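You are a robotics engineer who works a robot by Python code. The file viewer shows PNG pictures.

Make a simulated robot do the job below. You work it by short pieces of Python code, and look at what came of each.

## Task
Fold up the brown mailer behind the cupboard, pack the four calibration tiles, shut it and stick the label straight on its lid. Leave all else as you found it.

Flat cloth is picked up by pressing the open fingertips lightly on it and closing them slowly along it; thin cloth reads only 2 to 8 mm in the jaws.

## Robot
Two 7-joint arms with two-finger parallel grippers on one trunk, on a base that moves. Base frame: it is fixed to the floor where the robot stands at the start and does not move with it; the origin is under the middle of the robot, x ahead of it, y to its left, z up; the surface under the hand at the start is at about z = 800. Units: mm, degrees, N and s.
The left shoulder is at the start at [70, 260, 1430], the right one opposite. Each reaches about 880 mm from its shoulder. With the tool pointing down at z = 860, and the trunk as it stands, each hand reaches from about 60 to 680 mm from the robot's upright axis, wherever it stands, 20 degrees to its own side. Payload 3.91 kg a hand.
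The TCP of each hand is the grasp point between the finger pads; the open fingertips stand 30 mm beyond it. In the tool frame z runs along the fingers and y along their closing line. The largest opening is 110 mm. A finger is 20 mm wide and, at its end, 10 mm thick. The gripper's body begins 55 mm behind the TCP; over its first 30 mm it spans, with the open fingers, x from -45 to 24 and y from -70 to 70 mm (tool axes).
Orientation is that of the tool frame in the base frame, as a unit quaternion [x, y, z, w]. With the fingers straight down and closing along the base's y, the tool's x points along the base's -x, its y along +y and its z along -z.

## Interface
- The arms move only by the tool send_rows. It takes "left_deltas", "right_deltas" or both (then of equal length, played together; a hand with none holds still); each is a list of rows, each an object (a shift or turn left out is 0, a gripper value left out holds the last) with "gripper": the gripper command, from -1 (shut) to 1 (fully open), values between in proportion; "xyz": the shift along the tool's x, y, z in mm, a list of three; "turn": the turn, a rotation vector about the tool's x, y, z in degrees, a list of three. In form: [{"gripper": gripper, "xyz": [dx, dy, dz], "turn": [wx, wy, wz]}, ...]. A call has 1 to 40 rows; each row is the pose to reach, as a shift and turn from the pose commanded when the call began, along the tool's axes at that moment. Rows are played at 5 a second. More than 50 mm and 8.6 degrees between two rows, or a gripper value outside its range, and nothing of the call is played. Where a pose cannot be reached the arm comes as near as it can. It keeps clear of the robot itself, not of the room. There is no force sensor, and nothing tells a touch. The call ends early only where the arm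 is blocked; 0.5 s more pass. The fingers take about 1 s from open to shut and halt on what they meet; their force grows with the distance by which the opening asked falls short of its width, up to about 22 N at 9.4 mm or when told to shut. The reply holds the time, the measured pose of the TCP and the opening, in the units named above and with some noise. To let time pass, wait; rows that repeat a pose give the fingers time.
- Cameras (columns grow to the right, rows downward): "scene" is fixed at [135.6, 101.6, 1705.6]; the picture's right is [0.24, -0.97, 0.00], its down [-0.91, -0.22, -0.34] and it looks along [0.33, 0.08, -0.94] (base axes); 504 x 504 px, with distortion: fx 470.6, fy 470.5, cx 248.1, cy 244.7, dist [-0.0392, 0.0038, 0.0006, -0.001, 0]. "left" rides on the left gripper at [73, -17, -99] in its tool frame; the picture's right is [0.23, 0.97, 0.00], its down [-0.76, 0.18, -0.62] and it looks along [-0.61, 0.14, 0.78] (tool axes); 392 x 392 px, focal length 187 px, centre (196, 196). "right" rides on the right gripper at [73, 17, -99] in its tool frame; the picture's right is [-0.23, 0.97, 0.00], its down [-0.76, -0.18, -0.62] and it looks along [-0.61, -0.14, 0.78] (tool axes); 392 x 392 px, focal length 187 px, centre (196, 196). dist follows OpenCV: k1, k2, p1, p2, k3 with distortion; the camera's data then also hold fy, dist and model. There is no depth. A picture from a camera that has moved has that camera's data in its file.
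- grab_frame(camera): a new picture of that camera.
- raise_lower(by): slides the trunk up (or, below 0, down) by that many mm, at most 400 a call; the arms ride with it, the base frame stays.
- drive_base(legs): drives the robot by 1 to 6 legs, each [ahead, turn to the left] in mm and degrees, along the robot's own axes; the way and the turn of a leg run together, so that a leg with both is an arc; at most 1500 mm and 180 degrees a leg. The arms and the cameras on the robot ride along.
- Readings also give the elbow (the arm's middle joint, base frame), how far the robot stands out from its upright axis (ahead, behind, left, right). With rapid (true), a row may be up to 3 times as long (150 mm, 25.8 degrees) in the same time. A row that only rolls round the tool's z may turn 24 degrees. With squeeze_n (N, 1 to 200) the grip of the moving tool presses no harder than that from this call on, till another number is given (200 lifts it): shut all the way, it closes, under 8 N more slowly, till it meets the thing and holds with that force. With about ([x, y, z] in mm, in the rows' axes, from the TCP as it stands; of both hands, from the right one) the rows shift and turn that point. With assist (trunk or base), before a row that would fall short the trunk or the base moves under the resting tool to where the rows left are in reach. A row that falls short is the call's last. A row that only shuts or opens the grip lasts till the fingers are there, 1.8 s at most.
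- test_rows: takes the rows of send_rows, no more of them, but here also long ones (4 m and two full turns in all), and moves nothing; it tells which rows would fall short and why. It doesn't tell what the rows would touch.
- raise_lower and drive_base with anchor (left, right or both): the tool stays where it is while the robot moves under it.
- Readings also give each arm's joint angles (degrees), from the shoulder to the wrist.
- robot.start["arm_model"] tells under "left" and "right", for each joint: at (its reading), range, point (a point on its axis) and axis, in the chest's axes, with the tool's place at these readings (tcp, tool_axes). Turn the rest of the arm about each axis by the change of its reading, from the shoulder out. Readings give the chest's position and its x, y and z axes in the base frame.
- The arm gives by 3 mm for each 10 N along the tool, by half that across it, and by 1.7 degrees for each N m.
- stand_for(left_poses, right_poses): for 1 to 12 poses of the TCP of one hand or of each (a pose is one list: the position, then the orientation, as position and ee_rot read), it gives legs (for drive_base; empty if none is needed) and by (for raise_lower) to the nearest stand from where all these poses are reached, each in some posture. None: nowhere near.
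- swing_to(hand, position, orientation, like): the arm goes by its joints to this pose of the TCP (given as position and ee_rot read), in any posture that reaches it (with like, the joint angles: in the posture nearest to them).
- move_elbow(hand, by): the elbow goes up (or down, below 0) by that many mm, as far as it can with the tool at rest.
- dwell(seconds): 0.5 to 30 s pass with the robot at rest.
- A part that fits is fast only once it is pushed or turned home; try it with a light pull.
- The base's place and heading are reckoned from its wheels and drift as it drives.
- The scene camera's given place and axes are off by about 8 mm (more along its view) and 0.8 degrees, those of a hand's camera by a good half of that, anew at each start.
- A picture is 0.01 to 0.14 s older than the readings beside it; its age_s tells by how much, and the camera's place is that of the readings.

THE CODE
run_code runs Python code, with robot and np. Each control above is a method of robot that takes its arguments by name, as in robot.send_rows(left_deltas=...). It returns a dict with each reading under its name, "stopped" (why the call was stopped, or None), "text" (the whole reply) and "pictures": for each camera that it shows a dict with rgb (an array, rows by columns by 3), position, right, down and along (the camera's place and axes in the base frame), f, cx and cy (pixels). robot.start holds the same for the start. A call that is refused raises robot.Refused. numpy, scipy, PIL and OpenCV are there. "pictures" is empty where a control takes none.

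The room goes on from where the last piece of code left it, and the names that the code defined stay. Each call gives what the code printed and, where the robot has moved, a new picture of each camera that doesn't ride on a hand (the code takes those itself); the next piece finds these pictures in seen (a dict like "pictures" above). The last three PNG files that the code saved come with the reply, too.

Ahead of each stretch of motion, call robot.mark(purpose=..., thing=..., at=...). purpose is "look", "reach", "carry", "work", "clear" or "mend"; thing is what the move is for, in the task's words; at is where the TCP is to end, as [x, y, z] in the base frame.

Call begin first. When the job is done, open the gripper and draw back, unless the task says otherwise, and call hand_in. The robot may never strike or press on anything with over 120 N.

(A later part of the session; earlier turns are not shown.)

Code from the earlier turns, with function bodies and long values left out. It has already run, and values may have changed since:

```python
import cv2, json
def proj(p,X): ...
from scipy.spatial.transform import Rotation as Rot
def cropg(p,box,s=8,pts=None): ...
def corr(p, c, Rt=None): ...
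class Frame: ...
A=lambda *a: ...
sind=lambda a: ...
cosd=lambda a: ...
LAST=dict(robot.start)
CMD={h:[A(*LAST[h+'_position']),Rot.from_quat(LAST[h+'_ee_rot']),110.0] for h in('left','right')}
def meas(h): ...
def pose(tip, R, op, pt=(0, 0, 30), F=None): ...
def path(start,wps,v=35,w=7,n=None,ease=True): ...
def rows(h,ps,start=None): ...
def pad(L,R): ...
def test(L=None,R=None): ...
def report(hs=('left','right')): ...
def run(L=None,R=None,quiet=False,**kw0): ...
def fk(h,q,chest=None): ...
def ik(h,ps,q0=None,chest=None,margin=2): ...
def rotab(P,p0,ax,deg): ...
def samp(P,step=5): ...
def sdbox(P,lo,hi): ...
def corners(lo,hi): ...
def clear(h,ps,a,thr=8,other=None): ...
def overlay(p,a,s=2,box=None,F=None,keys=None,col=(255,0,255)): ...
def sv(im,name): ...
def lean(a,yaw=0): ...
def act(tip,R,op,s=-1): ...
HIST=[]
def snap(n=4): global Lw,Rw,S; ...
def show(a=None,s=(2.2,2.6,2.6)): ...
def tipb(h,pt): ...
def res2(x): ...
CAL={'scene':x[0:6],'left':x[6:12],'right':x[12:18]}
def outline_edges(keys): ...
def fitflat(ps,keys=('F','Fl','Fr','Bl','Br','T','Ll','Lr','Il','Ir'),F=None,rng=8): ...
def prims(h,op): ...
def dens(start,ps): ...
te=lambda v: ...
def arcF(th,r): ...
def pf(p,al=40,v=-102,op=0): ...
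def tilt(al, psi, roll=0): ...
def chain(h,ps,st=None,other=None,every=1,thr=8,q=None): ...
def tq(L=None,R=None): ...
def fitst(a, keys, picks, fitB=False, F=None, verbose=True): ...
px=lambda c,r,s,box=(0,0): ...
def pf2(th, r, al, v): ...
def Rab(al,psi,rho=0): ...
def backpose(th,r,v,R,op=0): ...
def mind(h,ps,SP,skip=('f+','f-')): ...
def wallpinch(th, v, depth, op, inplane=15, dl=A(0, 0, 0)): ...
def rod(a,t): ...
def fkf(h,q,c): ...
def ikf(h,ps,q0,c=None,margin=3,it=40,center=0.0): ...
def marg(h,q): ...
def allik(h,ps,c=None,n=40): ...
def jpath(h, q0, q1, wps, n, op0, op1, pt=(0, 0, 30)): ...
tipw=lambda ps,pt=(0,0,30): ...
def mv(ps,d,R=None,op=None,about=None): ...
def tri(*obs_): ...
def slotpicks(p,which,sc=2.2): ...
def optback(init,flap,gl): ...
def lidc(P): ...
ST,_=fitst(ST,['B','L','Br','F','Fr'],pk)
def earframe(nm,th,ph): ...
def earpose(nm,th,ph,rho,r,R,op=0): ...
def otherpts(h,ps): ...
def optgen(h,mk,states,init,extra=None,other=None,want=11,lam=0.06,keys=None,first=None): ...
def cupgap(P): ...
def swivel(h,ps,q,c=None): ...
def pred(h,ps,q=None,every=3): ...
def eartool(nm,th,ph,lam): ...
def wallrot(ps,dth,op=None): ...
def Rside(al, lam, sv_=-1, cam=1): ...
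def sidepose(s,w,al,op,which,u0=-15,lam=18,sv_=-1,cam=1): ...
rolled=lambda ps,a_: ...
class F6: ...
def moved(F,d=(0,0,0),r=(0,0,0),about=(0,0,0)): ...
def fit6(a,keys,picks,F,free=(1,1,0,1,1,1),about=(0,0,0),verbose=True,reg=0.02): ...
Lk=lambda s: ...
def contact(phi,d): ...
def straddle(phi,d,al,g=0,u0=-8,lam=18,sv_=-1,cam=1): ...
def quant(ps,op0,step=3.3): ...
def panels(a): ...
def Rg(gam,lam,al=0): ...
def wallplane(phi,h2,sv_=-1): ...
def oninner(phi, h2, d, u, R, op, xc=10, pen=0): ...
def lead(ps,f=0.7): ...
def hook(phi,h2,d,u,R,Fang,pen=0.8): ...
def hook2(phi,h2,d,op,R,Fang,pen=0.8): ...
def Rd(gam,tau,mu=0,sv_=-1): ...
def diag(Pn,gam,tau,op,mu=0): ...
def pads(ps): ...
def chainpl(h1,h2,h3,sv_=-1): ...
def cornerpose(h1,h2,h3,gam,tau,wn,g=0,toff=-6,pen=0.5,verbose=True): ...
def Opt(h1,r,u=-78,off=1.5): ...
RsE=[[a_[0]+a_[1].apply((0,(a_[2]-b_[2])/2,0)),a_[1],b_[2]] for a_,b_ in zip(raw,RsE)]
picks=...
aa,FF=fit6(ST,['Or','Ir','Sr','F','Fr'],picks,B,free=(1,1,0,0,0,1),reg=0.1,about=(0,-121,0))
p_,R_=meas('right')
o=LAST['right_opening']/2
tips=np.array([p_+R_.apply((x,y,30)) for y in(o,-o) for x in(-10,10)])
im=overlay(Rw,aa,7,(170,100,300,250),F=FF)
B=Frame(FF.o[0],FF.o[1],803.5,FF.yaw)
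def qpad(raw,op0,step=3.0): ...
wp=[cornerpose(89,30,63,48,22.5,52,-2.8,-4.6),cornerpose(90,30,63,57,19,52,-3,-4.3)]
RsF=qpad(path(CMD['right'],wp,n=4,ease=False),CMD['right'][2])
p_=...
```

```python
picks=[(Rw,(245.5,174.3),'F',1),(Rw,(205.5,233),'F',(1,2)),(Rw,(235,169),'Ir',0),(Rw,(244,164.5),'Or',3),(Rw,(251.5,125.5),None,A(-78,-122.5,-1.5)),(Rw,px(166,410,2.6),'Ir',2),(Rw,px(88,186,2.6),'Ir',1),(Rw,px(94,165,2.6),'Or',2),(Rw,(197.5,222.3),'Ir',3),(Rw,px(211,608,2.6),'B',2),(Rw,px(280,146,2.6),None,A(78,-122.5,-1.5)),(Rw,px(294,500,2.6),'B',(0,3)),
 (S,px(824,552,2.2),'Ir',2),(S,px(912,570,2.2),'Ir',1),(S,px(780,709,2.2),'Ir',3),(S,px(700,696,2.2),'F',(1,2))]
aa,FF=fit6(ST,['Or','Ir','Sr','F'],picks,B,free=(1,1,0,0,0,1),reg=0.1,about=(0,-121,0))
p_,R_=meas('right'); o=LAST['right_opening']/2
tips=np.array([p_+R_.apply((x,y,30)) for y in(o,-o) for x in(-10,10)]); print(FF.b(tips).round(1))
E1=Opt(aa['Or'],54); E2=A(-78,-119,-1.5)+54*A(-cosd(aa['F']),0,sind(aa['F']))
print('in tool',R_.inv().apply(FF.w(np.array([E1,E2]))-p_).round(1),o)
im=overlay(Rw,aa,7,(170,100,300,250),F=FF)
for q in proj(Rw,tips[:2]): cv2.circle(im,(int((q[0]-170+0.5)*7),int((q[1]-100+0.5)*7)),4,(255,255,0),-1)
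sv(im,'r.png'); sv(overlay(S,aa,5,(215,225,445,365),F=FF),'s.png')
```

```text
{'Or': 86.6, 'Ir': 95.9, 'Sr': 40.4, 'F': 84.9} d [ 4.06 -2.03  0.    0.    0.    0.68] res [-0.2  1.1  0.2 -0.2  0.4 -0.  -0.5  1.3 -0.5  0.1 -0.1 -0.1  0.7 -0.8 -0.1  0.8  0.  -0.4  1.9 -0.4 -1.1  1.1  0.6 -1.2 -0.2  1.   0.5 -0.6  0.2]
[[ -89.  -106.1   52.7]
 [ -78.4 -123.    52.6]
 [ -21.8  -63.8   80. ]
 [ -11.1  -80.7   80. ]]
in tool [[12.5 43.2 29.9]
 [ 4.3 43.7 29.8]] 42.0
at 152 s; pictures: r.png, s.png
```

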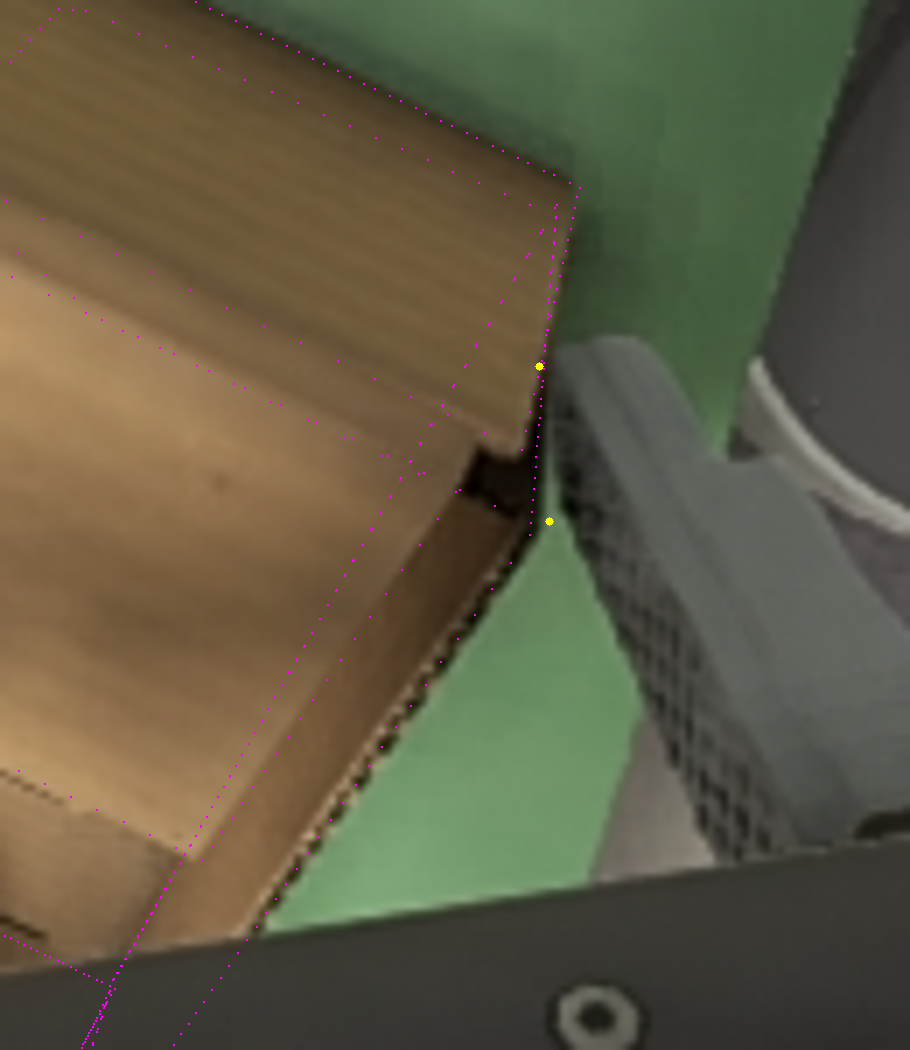

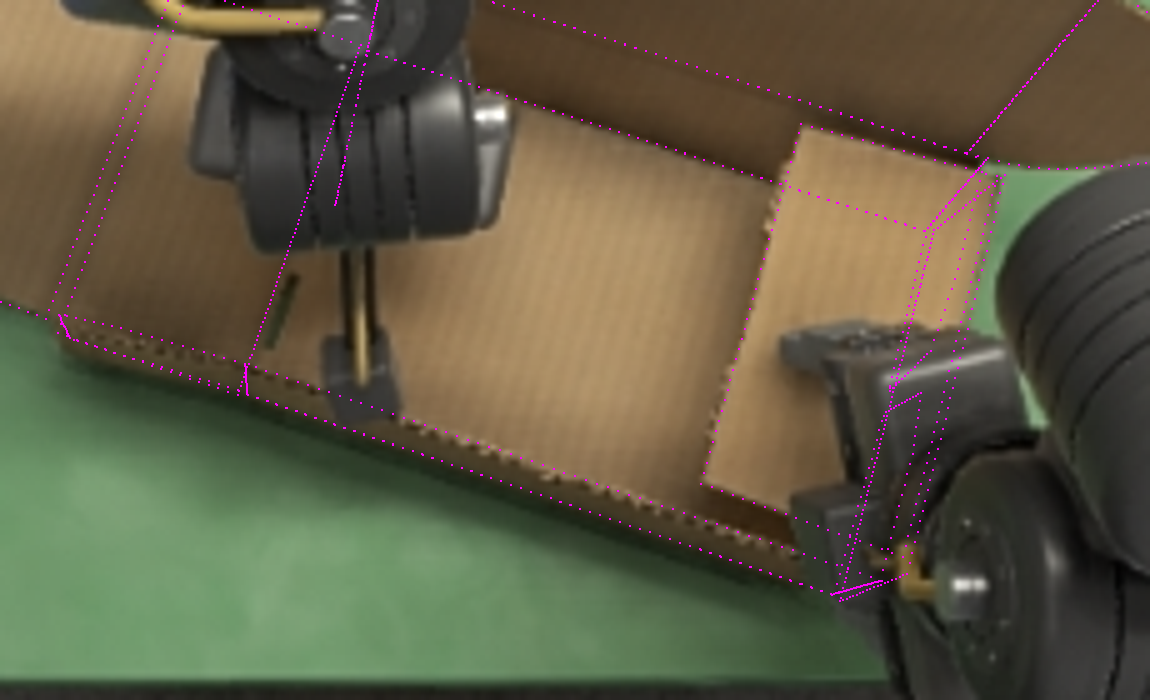

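```python
Pn=B.b(tipw(CMD['right'],(0,CMD['right'][2]/2,30))); print(Pn)
raw=[diag(Pn+A(0,0,dz),57,tau,op) for dz,tau,op in((0,16,81),(0,13,77.8),(-0.5,10,74.5),(-1,7,71),(-1.5,4.5,67.5),(-2,3,64))]
for p_ in raw: print(p_[2],FF.b(tipw(p_,(10,-p_[2]/2-1.5,30))).round(1))
holdL3=mv(CMD['left'],(0,0,-5))
print(tq([holdL3],raw))
if tq([holdL3],raw)=='OK':
    robot.mark(purpose='work',thing='brown mailer: press right inner wall down over the ears',at=[float(x) for x in raw[-1][0]])
    ok=run([holdL3],raw)
    B=Frame(FF.o[0],FF.o[1],803.5,FF.yaw)
    ST.update(Or=86.6,Ir=131,Sr=48,F=85)
    snap(); sv(overlay(Rw,ST,2.6),'r.png'); sv(overlay(S,ST,2.2),'s.png'); sv(cropg(Rw,(170,100,300,250),7),'l.png')
```

```text
[ -77.83 -117.26   52.  ]
81.0 [ -9.4 -80.3  74.7]
77.8 [-11.2 -81.4  69.8]
74.5 [-13.2 -82.7  64.7]
71.0 [-15.6 -84.2  59.8]
67.5 [-18.3 -85.9  55.9]
64.0 [-21.2 -87.7  53.4]
OK
left pos [449.2 121.9 833.1] err(box) [ 0.2  -0.04  8.98] roterr [ 0.01 -0.99  0.58] open 2.7 q [58.2, 18.5, -101.3, 95.1, -64.2, -50.2, 162.6]
right pos [346.5 -79.4 886. ] err(box) [-1.28 -0.75  0.87] roterr [-0.05 -0.02  0.13] open 64.1 q [70.4, 9.3, -113.1, 110.5, -71.0, -29.9, 73.2]
t 153.9 chest [-2.7, -0.2, 1361.4] base [0.4, 0.5, -0.1]
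at 154 s; pictures: scene, r.png, s.png, l.png
```

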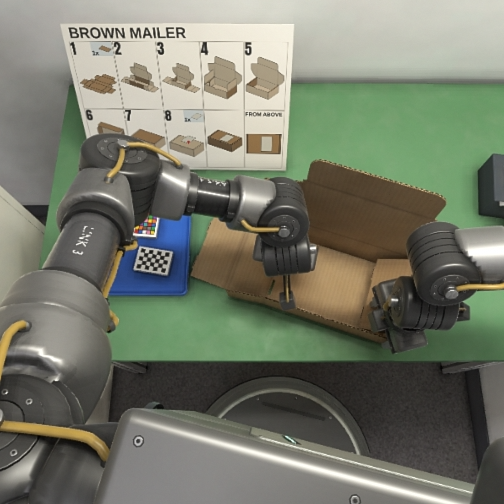

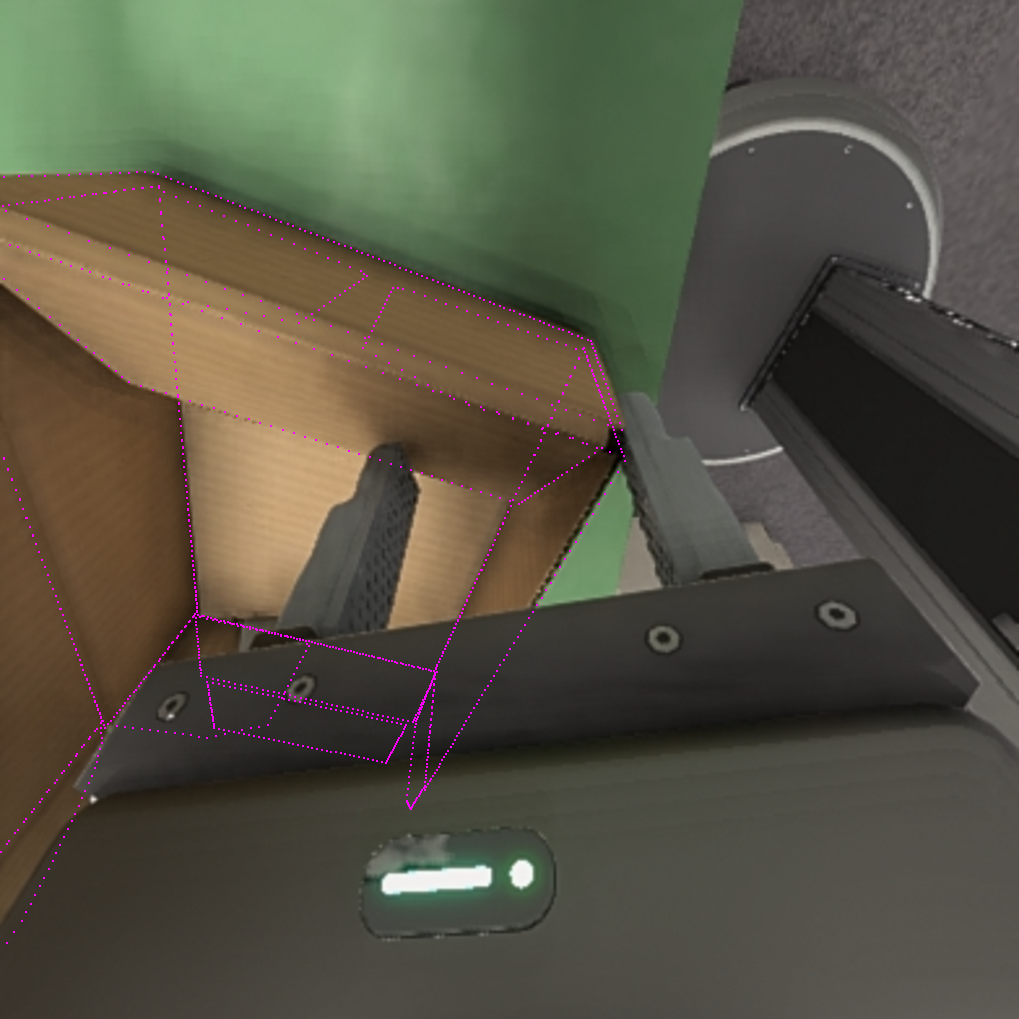

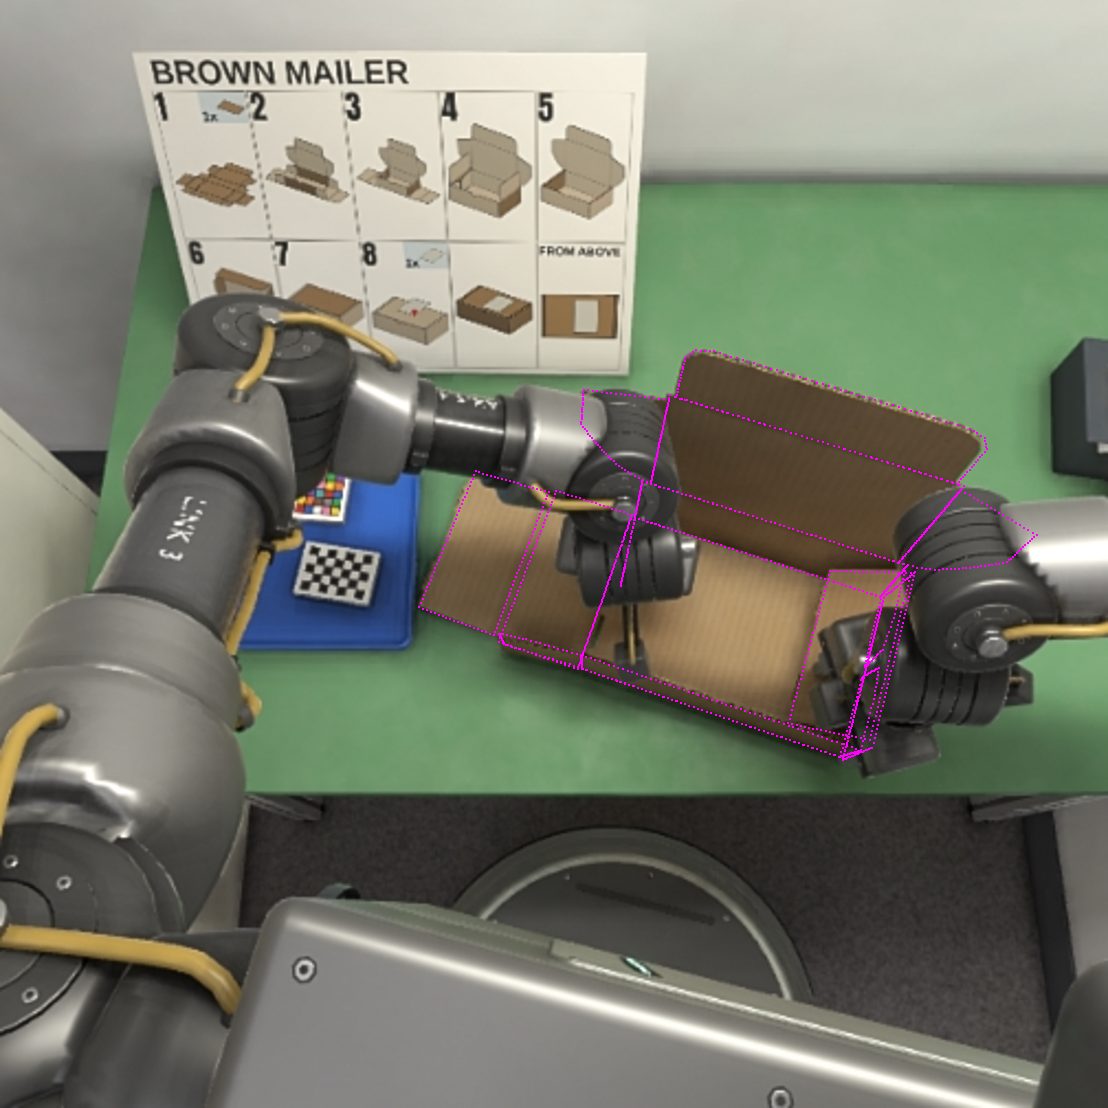

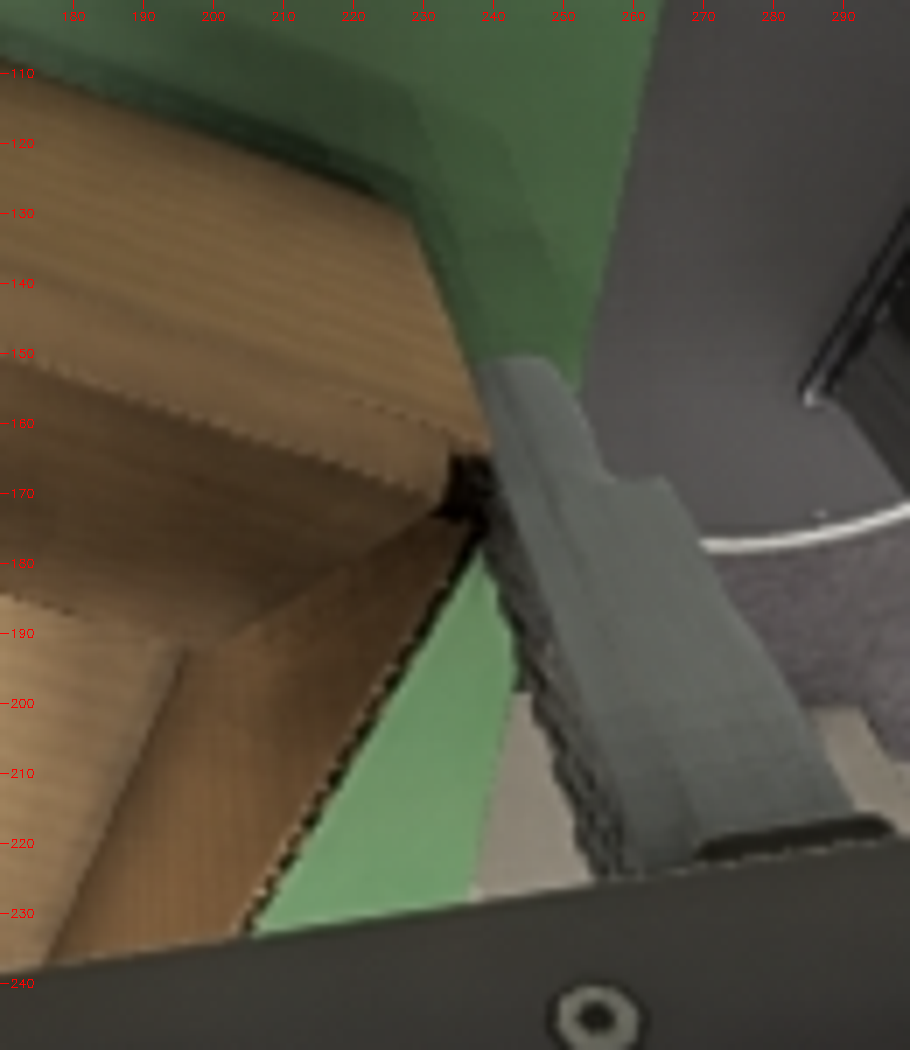

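```python
Pn=B.b(tipw(CMD['right'],(0,CMD['right'][2]/2,30))); print(Pn)
raw=[diag(Pn+A(du,0,dz),57,tau,op) for du,dz,tau,op in((0,-1.5,2.3,60.5),(-0.2,-3,1.6,57),(-0.4,-4.5,1,53.5),(-0.5,-5.5,0.5,50))]
robot.mark(purpose='work',thing='brown mailer: press right inner wall out against the ears',at=[float(x) for x in raw[-1][0]])
ok=run(R=raw)
ST.update(Or=89,Ir=149,Sr=55,F=85.5)
snap(); sv(overlay(Rw,ST,2.6),'r.png'); sv(overlay(S,ST,2.2),'s.png'); sv(cropg(Rw,(170,100,300,250),7),'l.png')
```

```text
[ -81.81 -114.25   50.  ]
left pos [449.2 121.9 833.1] err(box) [ 0.2  -0.05  8.98] roterr [ 0.   -0.99  0.58] open 2.7 q [58.2, 18.5, -101.3, 95.1, -64.3, -50.2, 162.7]
right pos [342.1 -80.7 878.5] err(box) [-0.11  0.33  0.28] roterr [ 0.4  -0.29  0.27] open 50.7 q [69.6, 9.2, -113.3, 109.3, -70.7, -28.5, 71.5]
t 155.1 chest [-2.3, -0.0, 1361.4] base [0.4, 0.5, -0.1]
at 155 s; pictures: scene, r.png, s.png, l.png
```

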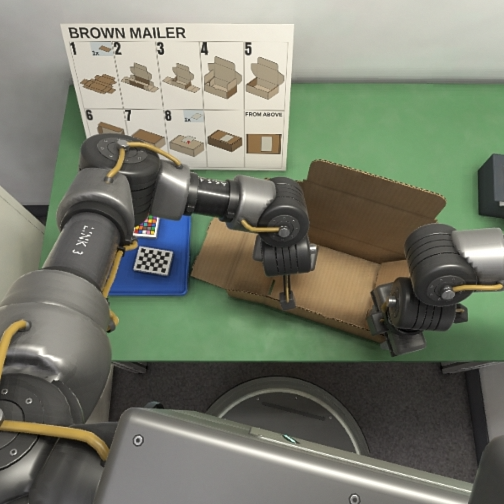

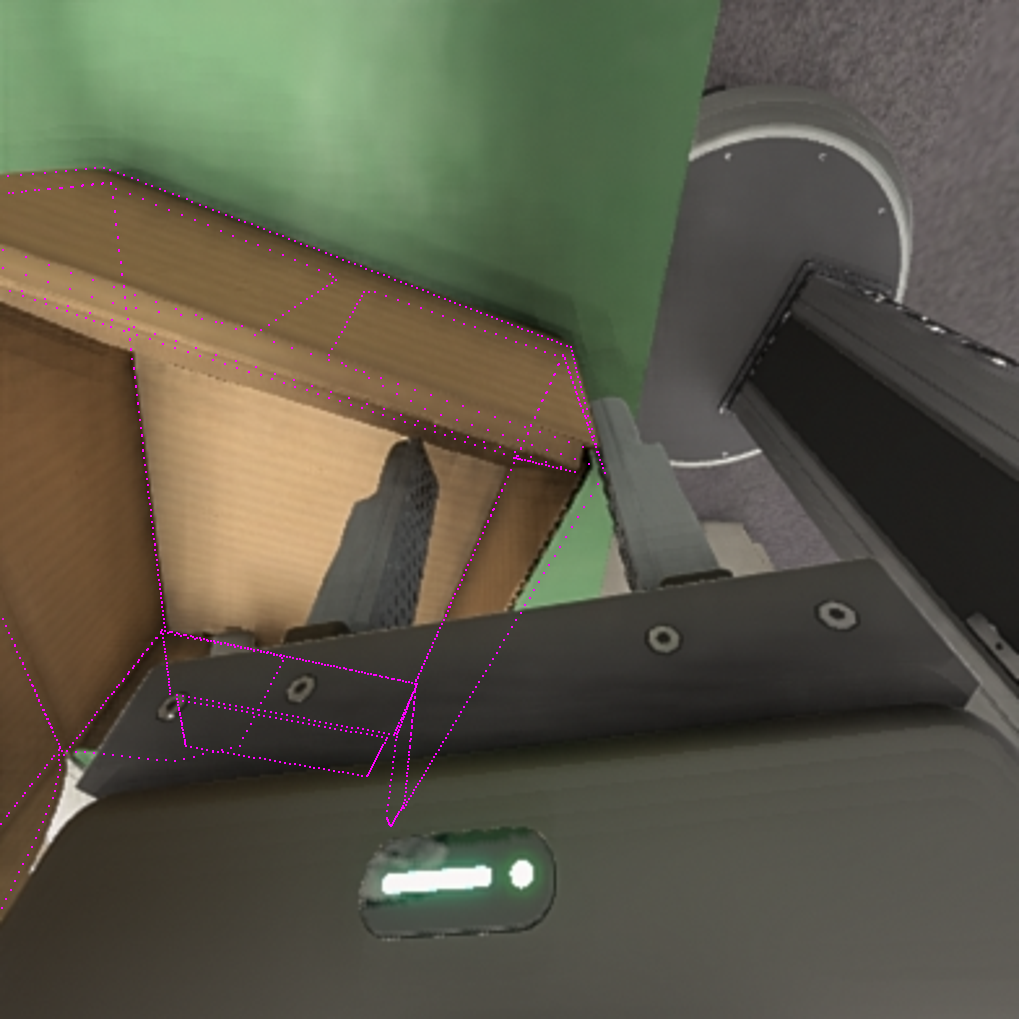

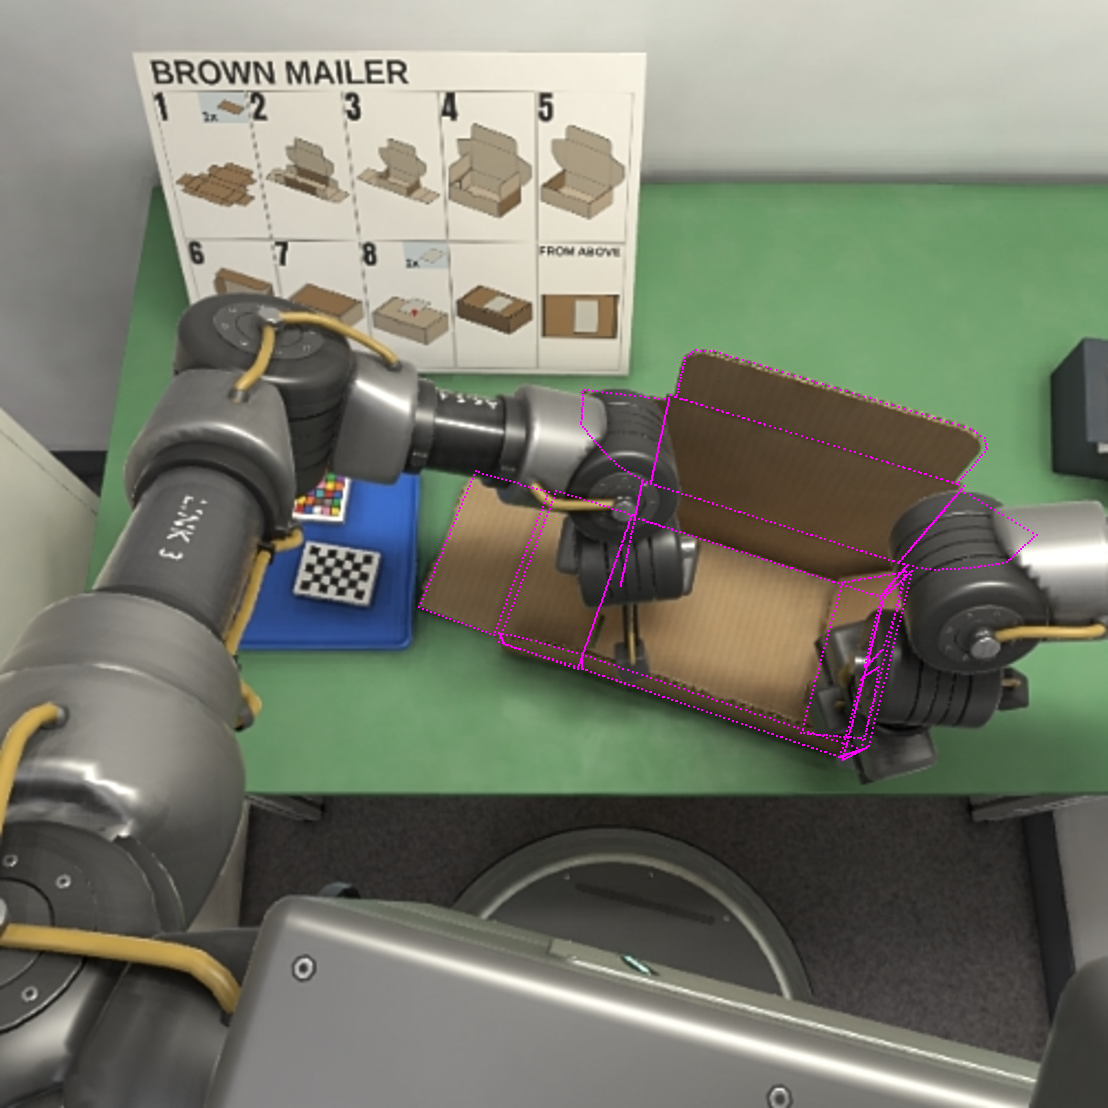

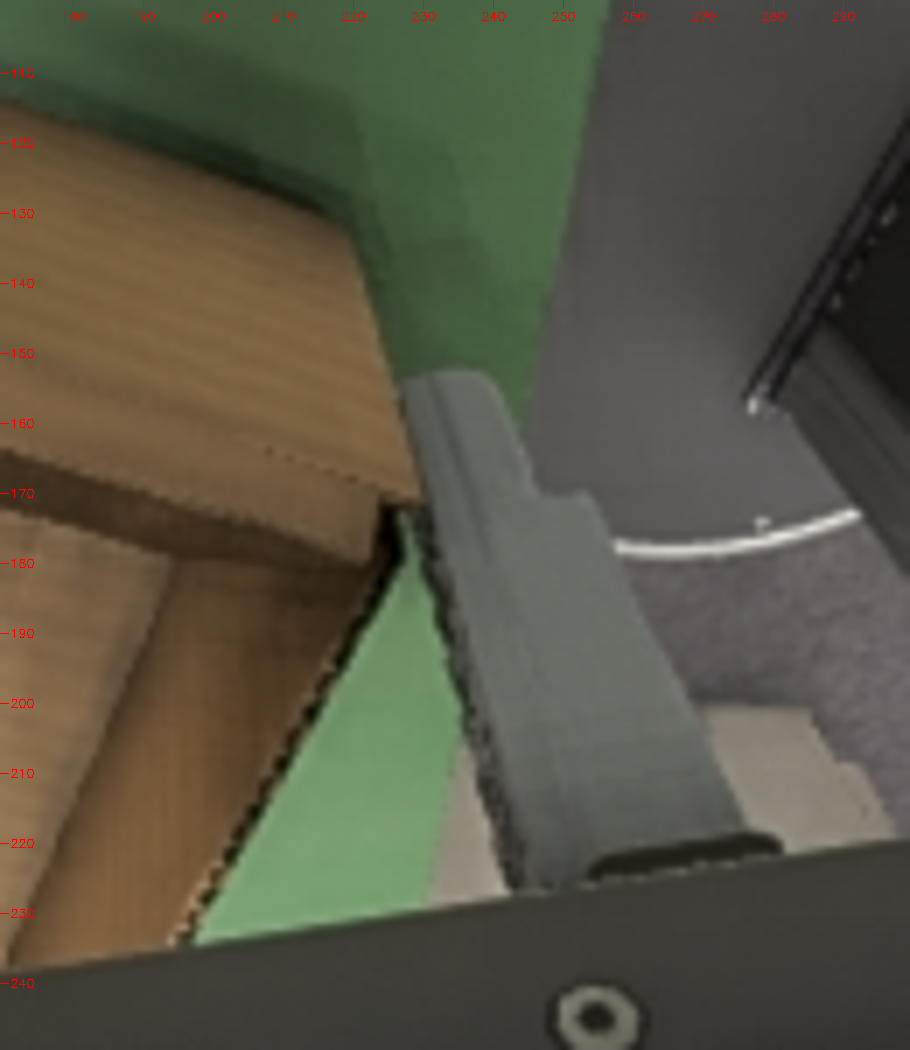

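```python
picks=[(Rw,(226,175.5),'F',1),(Rw,(195.5,234),'F',(1,2)),(Rw,(221.5,180.5),'Ir',0),(Rw,(228.5,171),'Or',3),(Rw,(219.5,132.7),None,A(-78,-122.5,-1.5)),(Rw,(172,172.5),'Ir',(2,3)),(Rw,px(130,351,2.6),'Ir',(2,3)),(Rw,px(65,752,2.6),'B',2),(Rw,px(103,167,2.6),None,A(78,-122.5,-1.5)),(Rw,px(163,630,2.6),None,A(75,116,0)),(Rw,px(0,250,2.6),'Or',(2,3)),(Rw,(172,164),'Ir',(0,1)),
 (S,px(838,581,2.2),'Ir',2),(S,px(805,730,2.2),'Ir',3),(S,px(700,686,2.2),'F',(1,2)),(S,px(800,522,2.2),'B',(1,2))]
aa,FF=fit6(ST,['Or','Ir','Sr','F','B'],picks,B,free=(1,1,0,0,0,1),reg=0.1,about=(0,-121,0))
p_,R_=meas('right'); o=LAST['right_opening']/2
tips=np.array([p_+R_.apply((x,y,30)) for y in(o,-o) for x in(-10,10)]); print(FF.b(tips).round(1))
print('in tool',R_.inv().apply(FF.w(np.array([Opt(aa['Or'],48),Opt(aa['Or'],74)]))-p_).round(1),o)
sv(overlay(Rw,aa,4,(0,50,270,310),F=FF),'r.png'); sv(overlay(S,aa,5,(215,145,465,365),F=FF),'s.png'); sv(overlay(Lw,aa,2.6,F=FF),'l.png')
```

```text
{'Or': 88.8, 'Ir': 144.8, 'Sr': 32.9, 'F': 88.9, 'B': 84.1} d [0.7  0.29 0.   0.   0.   0.42] res [-0.5  2.1  0.8 -0.1 -0.8  0.   0.7 -0.6 -1.6 -0.3 -0.4 -1.5  0.1 -0.1 -0.7  1.8 -0.2  0.1  0.4  0.5 -0.9 -2.2  0.2 -1.2 -2.3]
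[[ -88.6 -105.3   44.6]
 [ -77.7 -122.1   44.5]
 [ -46.   -77.8   45.5]
 [ -35.1  -94.6   45.4]]
in tool [[11.  26.3 28.1]
 [11.4 26.2  2.1]] 25.35
at 155 s; pictures: r.png, s.png, l.png
```

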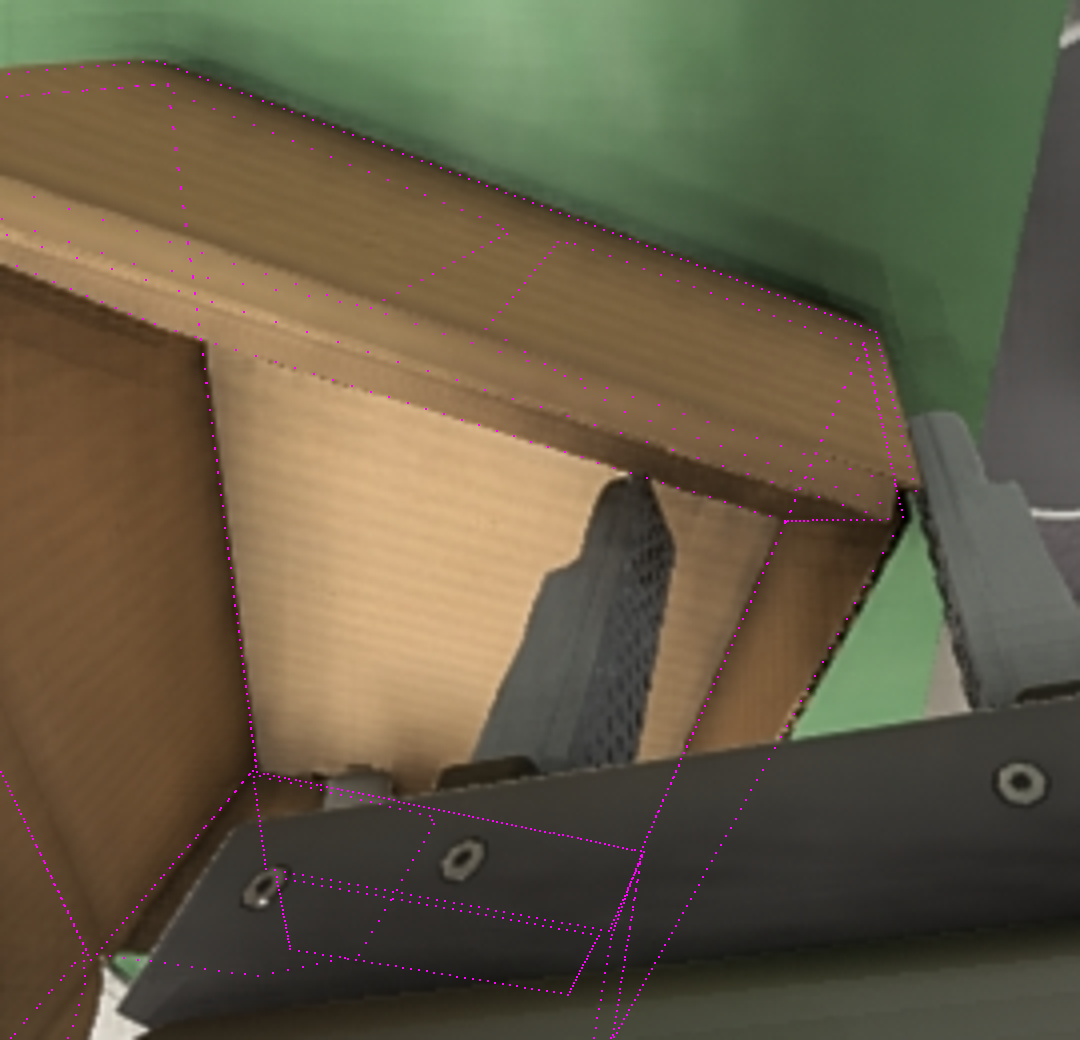

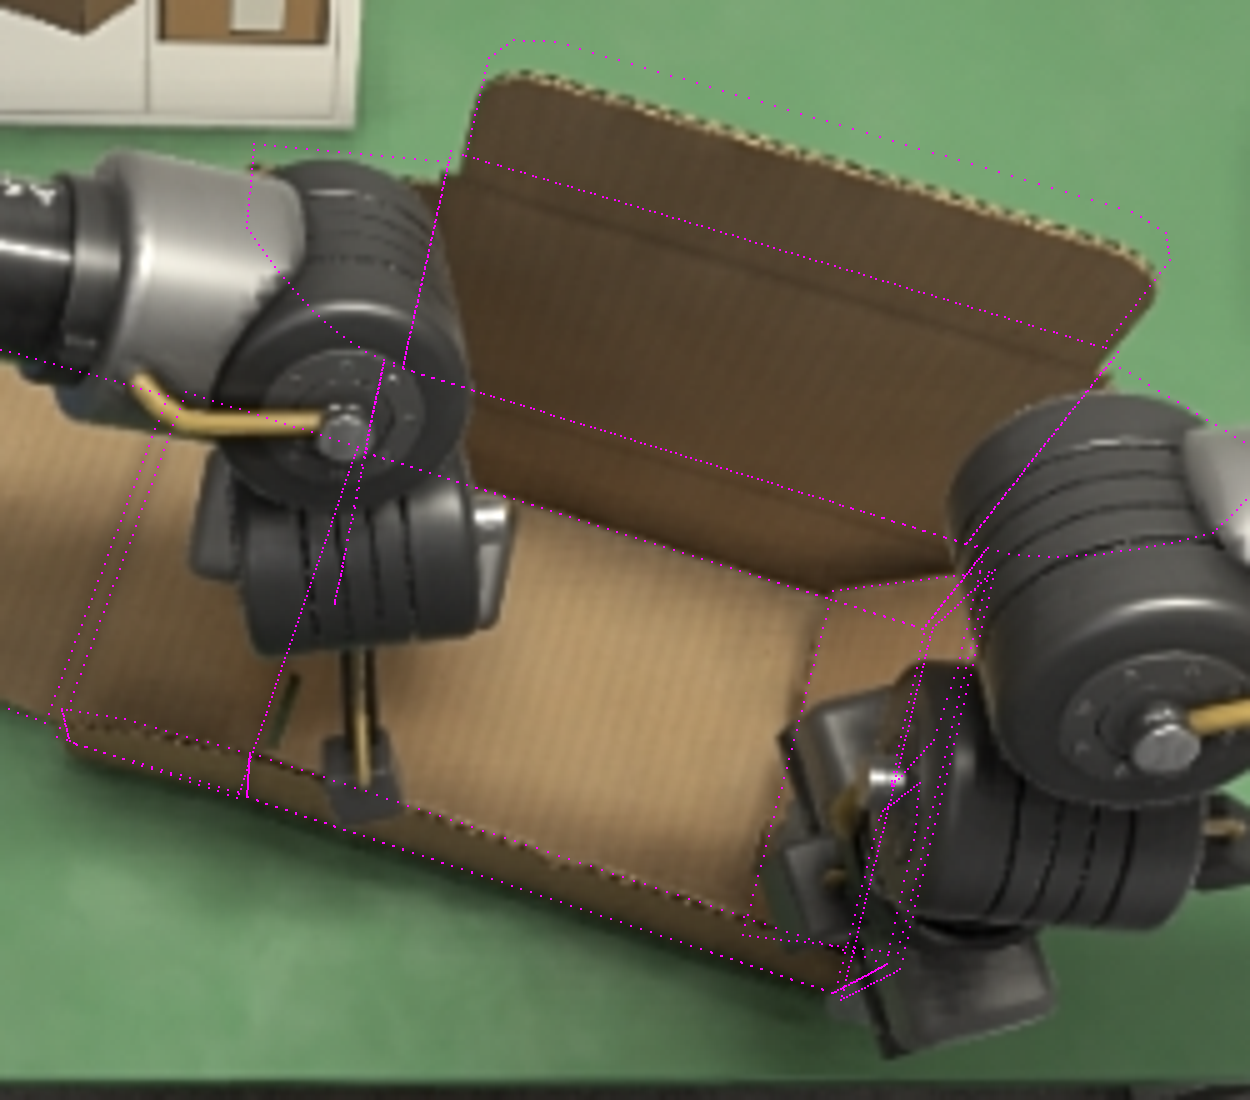

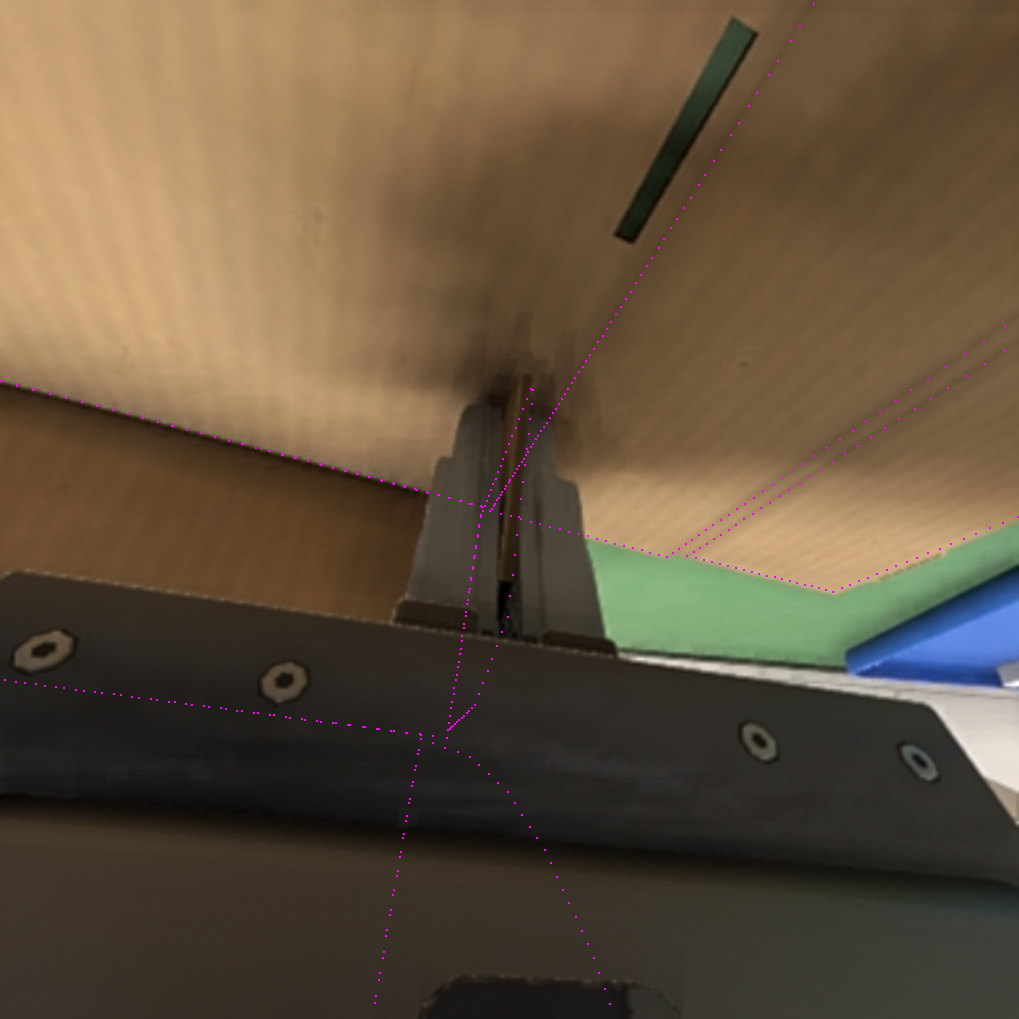

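```python
B=Frame(FF.o[0],FF.o[1],803.5,FF.yaw); ST.update(Or=88.5,Ir=146,Sr=45,F=88.5,B=86.5)
c0=B.b(tipw(CMD['right'],(10,-CMD['right'][2]/2,30))); print(c0)
raw=[]
for i,(g,op) in enumerate(((54,56),(47,56),(39,56),(31,52),(23,48),(15,42),(8,35),(2,29))):
    s=(i+1)/8; raw.append(pose(c0+s*(A(-35,-96.7,37)-c0),Rd(g,0.5*(1-s)),op,(10,-op/2,30)))
for op,w in((24,35.5),(19,34.5),(14,34),(9,34)):
    raw.append(pose((-45,-122.7+max(op,9.4)/2,w),Rd(0,0),op))
for p_ in raw: print(p_[2],pads(p_))
RsG=lead(raw,0.4); RsG+=[[raw[-1][0],raw[-1][1],0.]]
print(tq(R=RsG)); pred('right',RsG,every=4)
```

```text
[-35.44 -95.43  44.94]
56.0 [array([ -92.4, -112.3,   43.5]), array([ -80.7, -128.5,   43.5]), array([-47.1, -79.4,  43.9]), array([-35.4, -95.6,  43.9])]
56.0 [array([ -89.9, -119.3,   42.6]), array([ -76.3, -133.9,   42.6]), array([-49. , -81.1,  43. ]), array([-35.3, -95.8,  43. ])]
56.0 [array([ -86.1, -126.8,   41.7]), array([ -70.5, -139.4,   41.7]), array([-50.8, -83.3,  42. ]), array([-35.3, -95.9,  42. ])]
52.0 [array([ -79.1, -130.3,   40.7]), array([ -62. , -140.6,   40.7]), array([-52.4, -85.8,  41. ]), array([-35.2, -96.1,  41. ])]
48.0 [array([ -72.3, -132.6,   39.8]), array([ -53.9, -140.4,   39.8]), array([-53.6, -88.4,  40. ]), array([-35.2, -96.2,  40. ])]
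42.0 [array([ -65.3, -131.8,   38.9]), array([ -46. , -137. ,   38.9]), array([-54.4, -91.2,  39. ]), array([-35.1, -96.4,  39. ])]
35.0 [array([ -59.7, -128.4,   38. ]), array([ -39.9, -131.2,   38. ]), array([-54.9, -93.8,  38. ]), array([-35.1, -96.5,  38. ])]
29.0 [array([ -56., -125.,   37.]), array([ -36. , -125.7,   37. ]), array([-55., -96.,  37.]), array([-35. , -96.7,  37. ])]
24.0 [array([ -55. , -122.7,   35.5]), array([ -35. , -122.7,   35.5]), array([-55. , -98.7,  35.5]), array([-35. , -98.7,  35.5])]
19.0 [array([ -55. , -122.7,   34.5]), array([ -35. , -122.7,   34.5]), array([ -55. , -103.7,   34.5]), array([ -35. , -103.7,   34.5])]
14.0 [array([ -55. , -122.7,   34. ]), array([ -35. , -122.7,   34. ]), array([ -55. , -108.7,   34. ]), array([ -35. , -108.7,   34. ])]
9.0 [array([ -55. , -122.5,   34. ]), array([ -35. , -122.5,   34. ]), array([ -55. , -113.5,   34. ]), array([ -35. , -113.5,   34. ])]
OK
   0 [  70.    9. -114.  109.  -70.  -28.   68.] [ 418. -294. 1220.] 0.0
   4 [  72.   10. -118.  108.  -66.  -26.   35.] [ 422. -301. 1233.] 0.0
   8 [  73.    9. -119.  106.  -63.  -25.   10.] [ 425. -294. 1238.] 0.0
   12 [  73.   11. -119.  107.  -64.  -25.    9.] [ 423. -303. 1234.] 0.0
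  min cupboard gap 883 max err 0.0
at 155 s; pictures: scene
```

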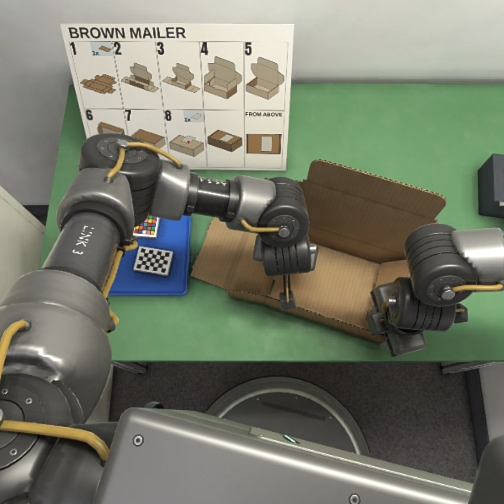

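```python
robot.mark(purpose='work',thing='brown mailer: squeeze right inner wall against the ears',at=[float(x) for x in RsG[-1][0]])
ok=run(R=RsG)
print(LAST['text'][-700:])
ST.update(Or=90,Ir=180,Sr=85)
snap(); sv(overlay(Rw,ST,2.6),'r.png'); sv(overlay(S,ST,2.2),'s.png'); sv(cropg(Rw,(140,40,260,250),5),'l.png')
```

```text
left pos [449.2 121.7 833. ] err(box) [ 0.22 -0.25  8.88] roterr [-0.12 -1.11  0.68] open 2.2 q [58.2, 18.4, -101.3, 95.2, -64.4, -50.3, 162.9]
right pos [357.8 -97.2 867. ] err(box) [-0.16  2.64 -0.5 ] roterr [ 0.35 -0.1   0.13] open 11.0 q [72.9, 10.3, -119.4, 106.9, -62.8, -25.3, 9.8]
t 158.6 chest [-2.2, 0.2, 1361.0] base [0.4, 0.5, -0.1]
tion: [449.2, 121.7, 833.0]
left_ee_rot: [-0.024, 0.986, 0.006, 0.166]
left_opening: 2.2
left_joint angles: [58.2, 18.4, -101.3, 95.2, -64.4, -50.3, 162.9]
left_elbow: [380.9, 350.3, 1160.6]
right_position: [357.8, -97.2, 867.0]
right_ee_rot: [0.999, -0.042, 0.001, -0.003]
right_opening: 11.0
right_joint angles: [72.9, 10.3, -119.4, 106.9, -62.8, -25.3, 9.8]
right_elbow: [425.1, -301.0, 1232.5]
right joints allow a turn about the tool's z of: [160.0, -190.0]
trunk travel left (down, up): [-870.0, 70.0]
robot x, y, heading: [0.4, 0.5, -0.1]
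stands out: [498.0, 284.0, 418.0, 371.0]
chest position: [-2.2, 0.2, 1361.0]
chest axes: [[1.0, 0.0, 0.0018], [0.0, 1.0, 0.0001], [-0.0018, -0.0001, 1.0]]
at 160 s; pictures: scene, r.png, s.png, l.png
```

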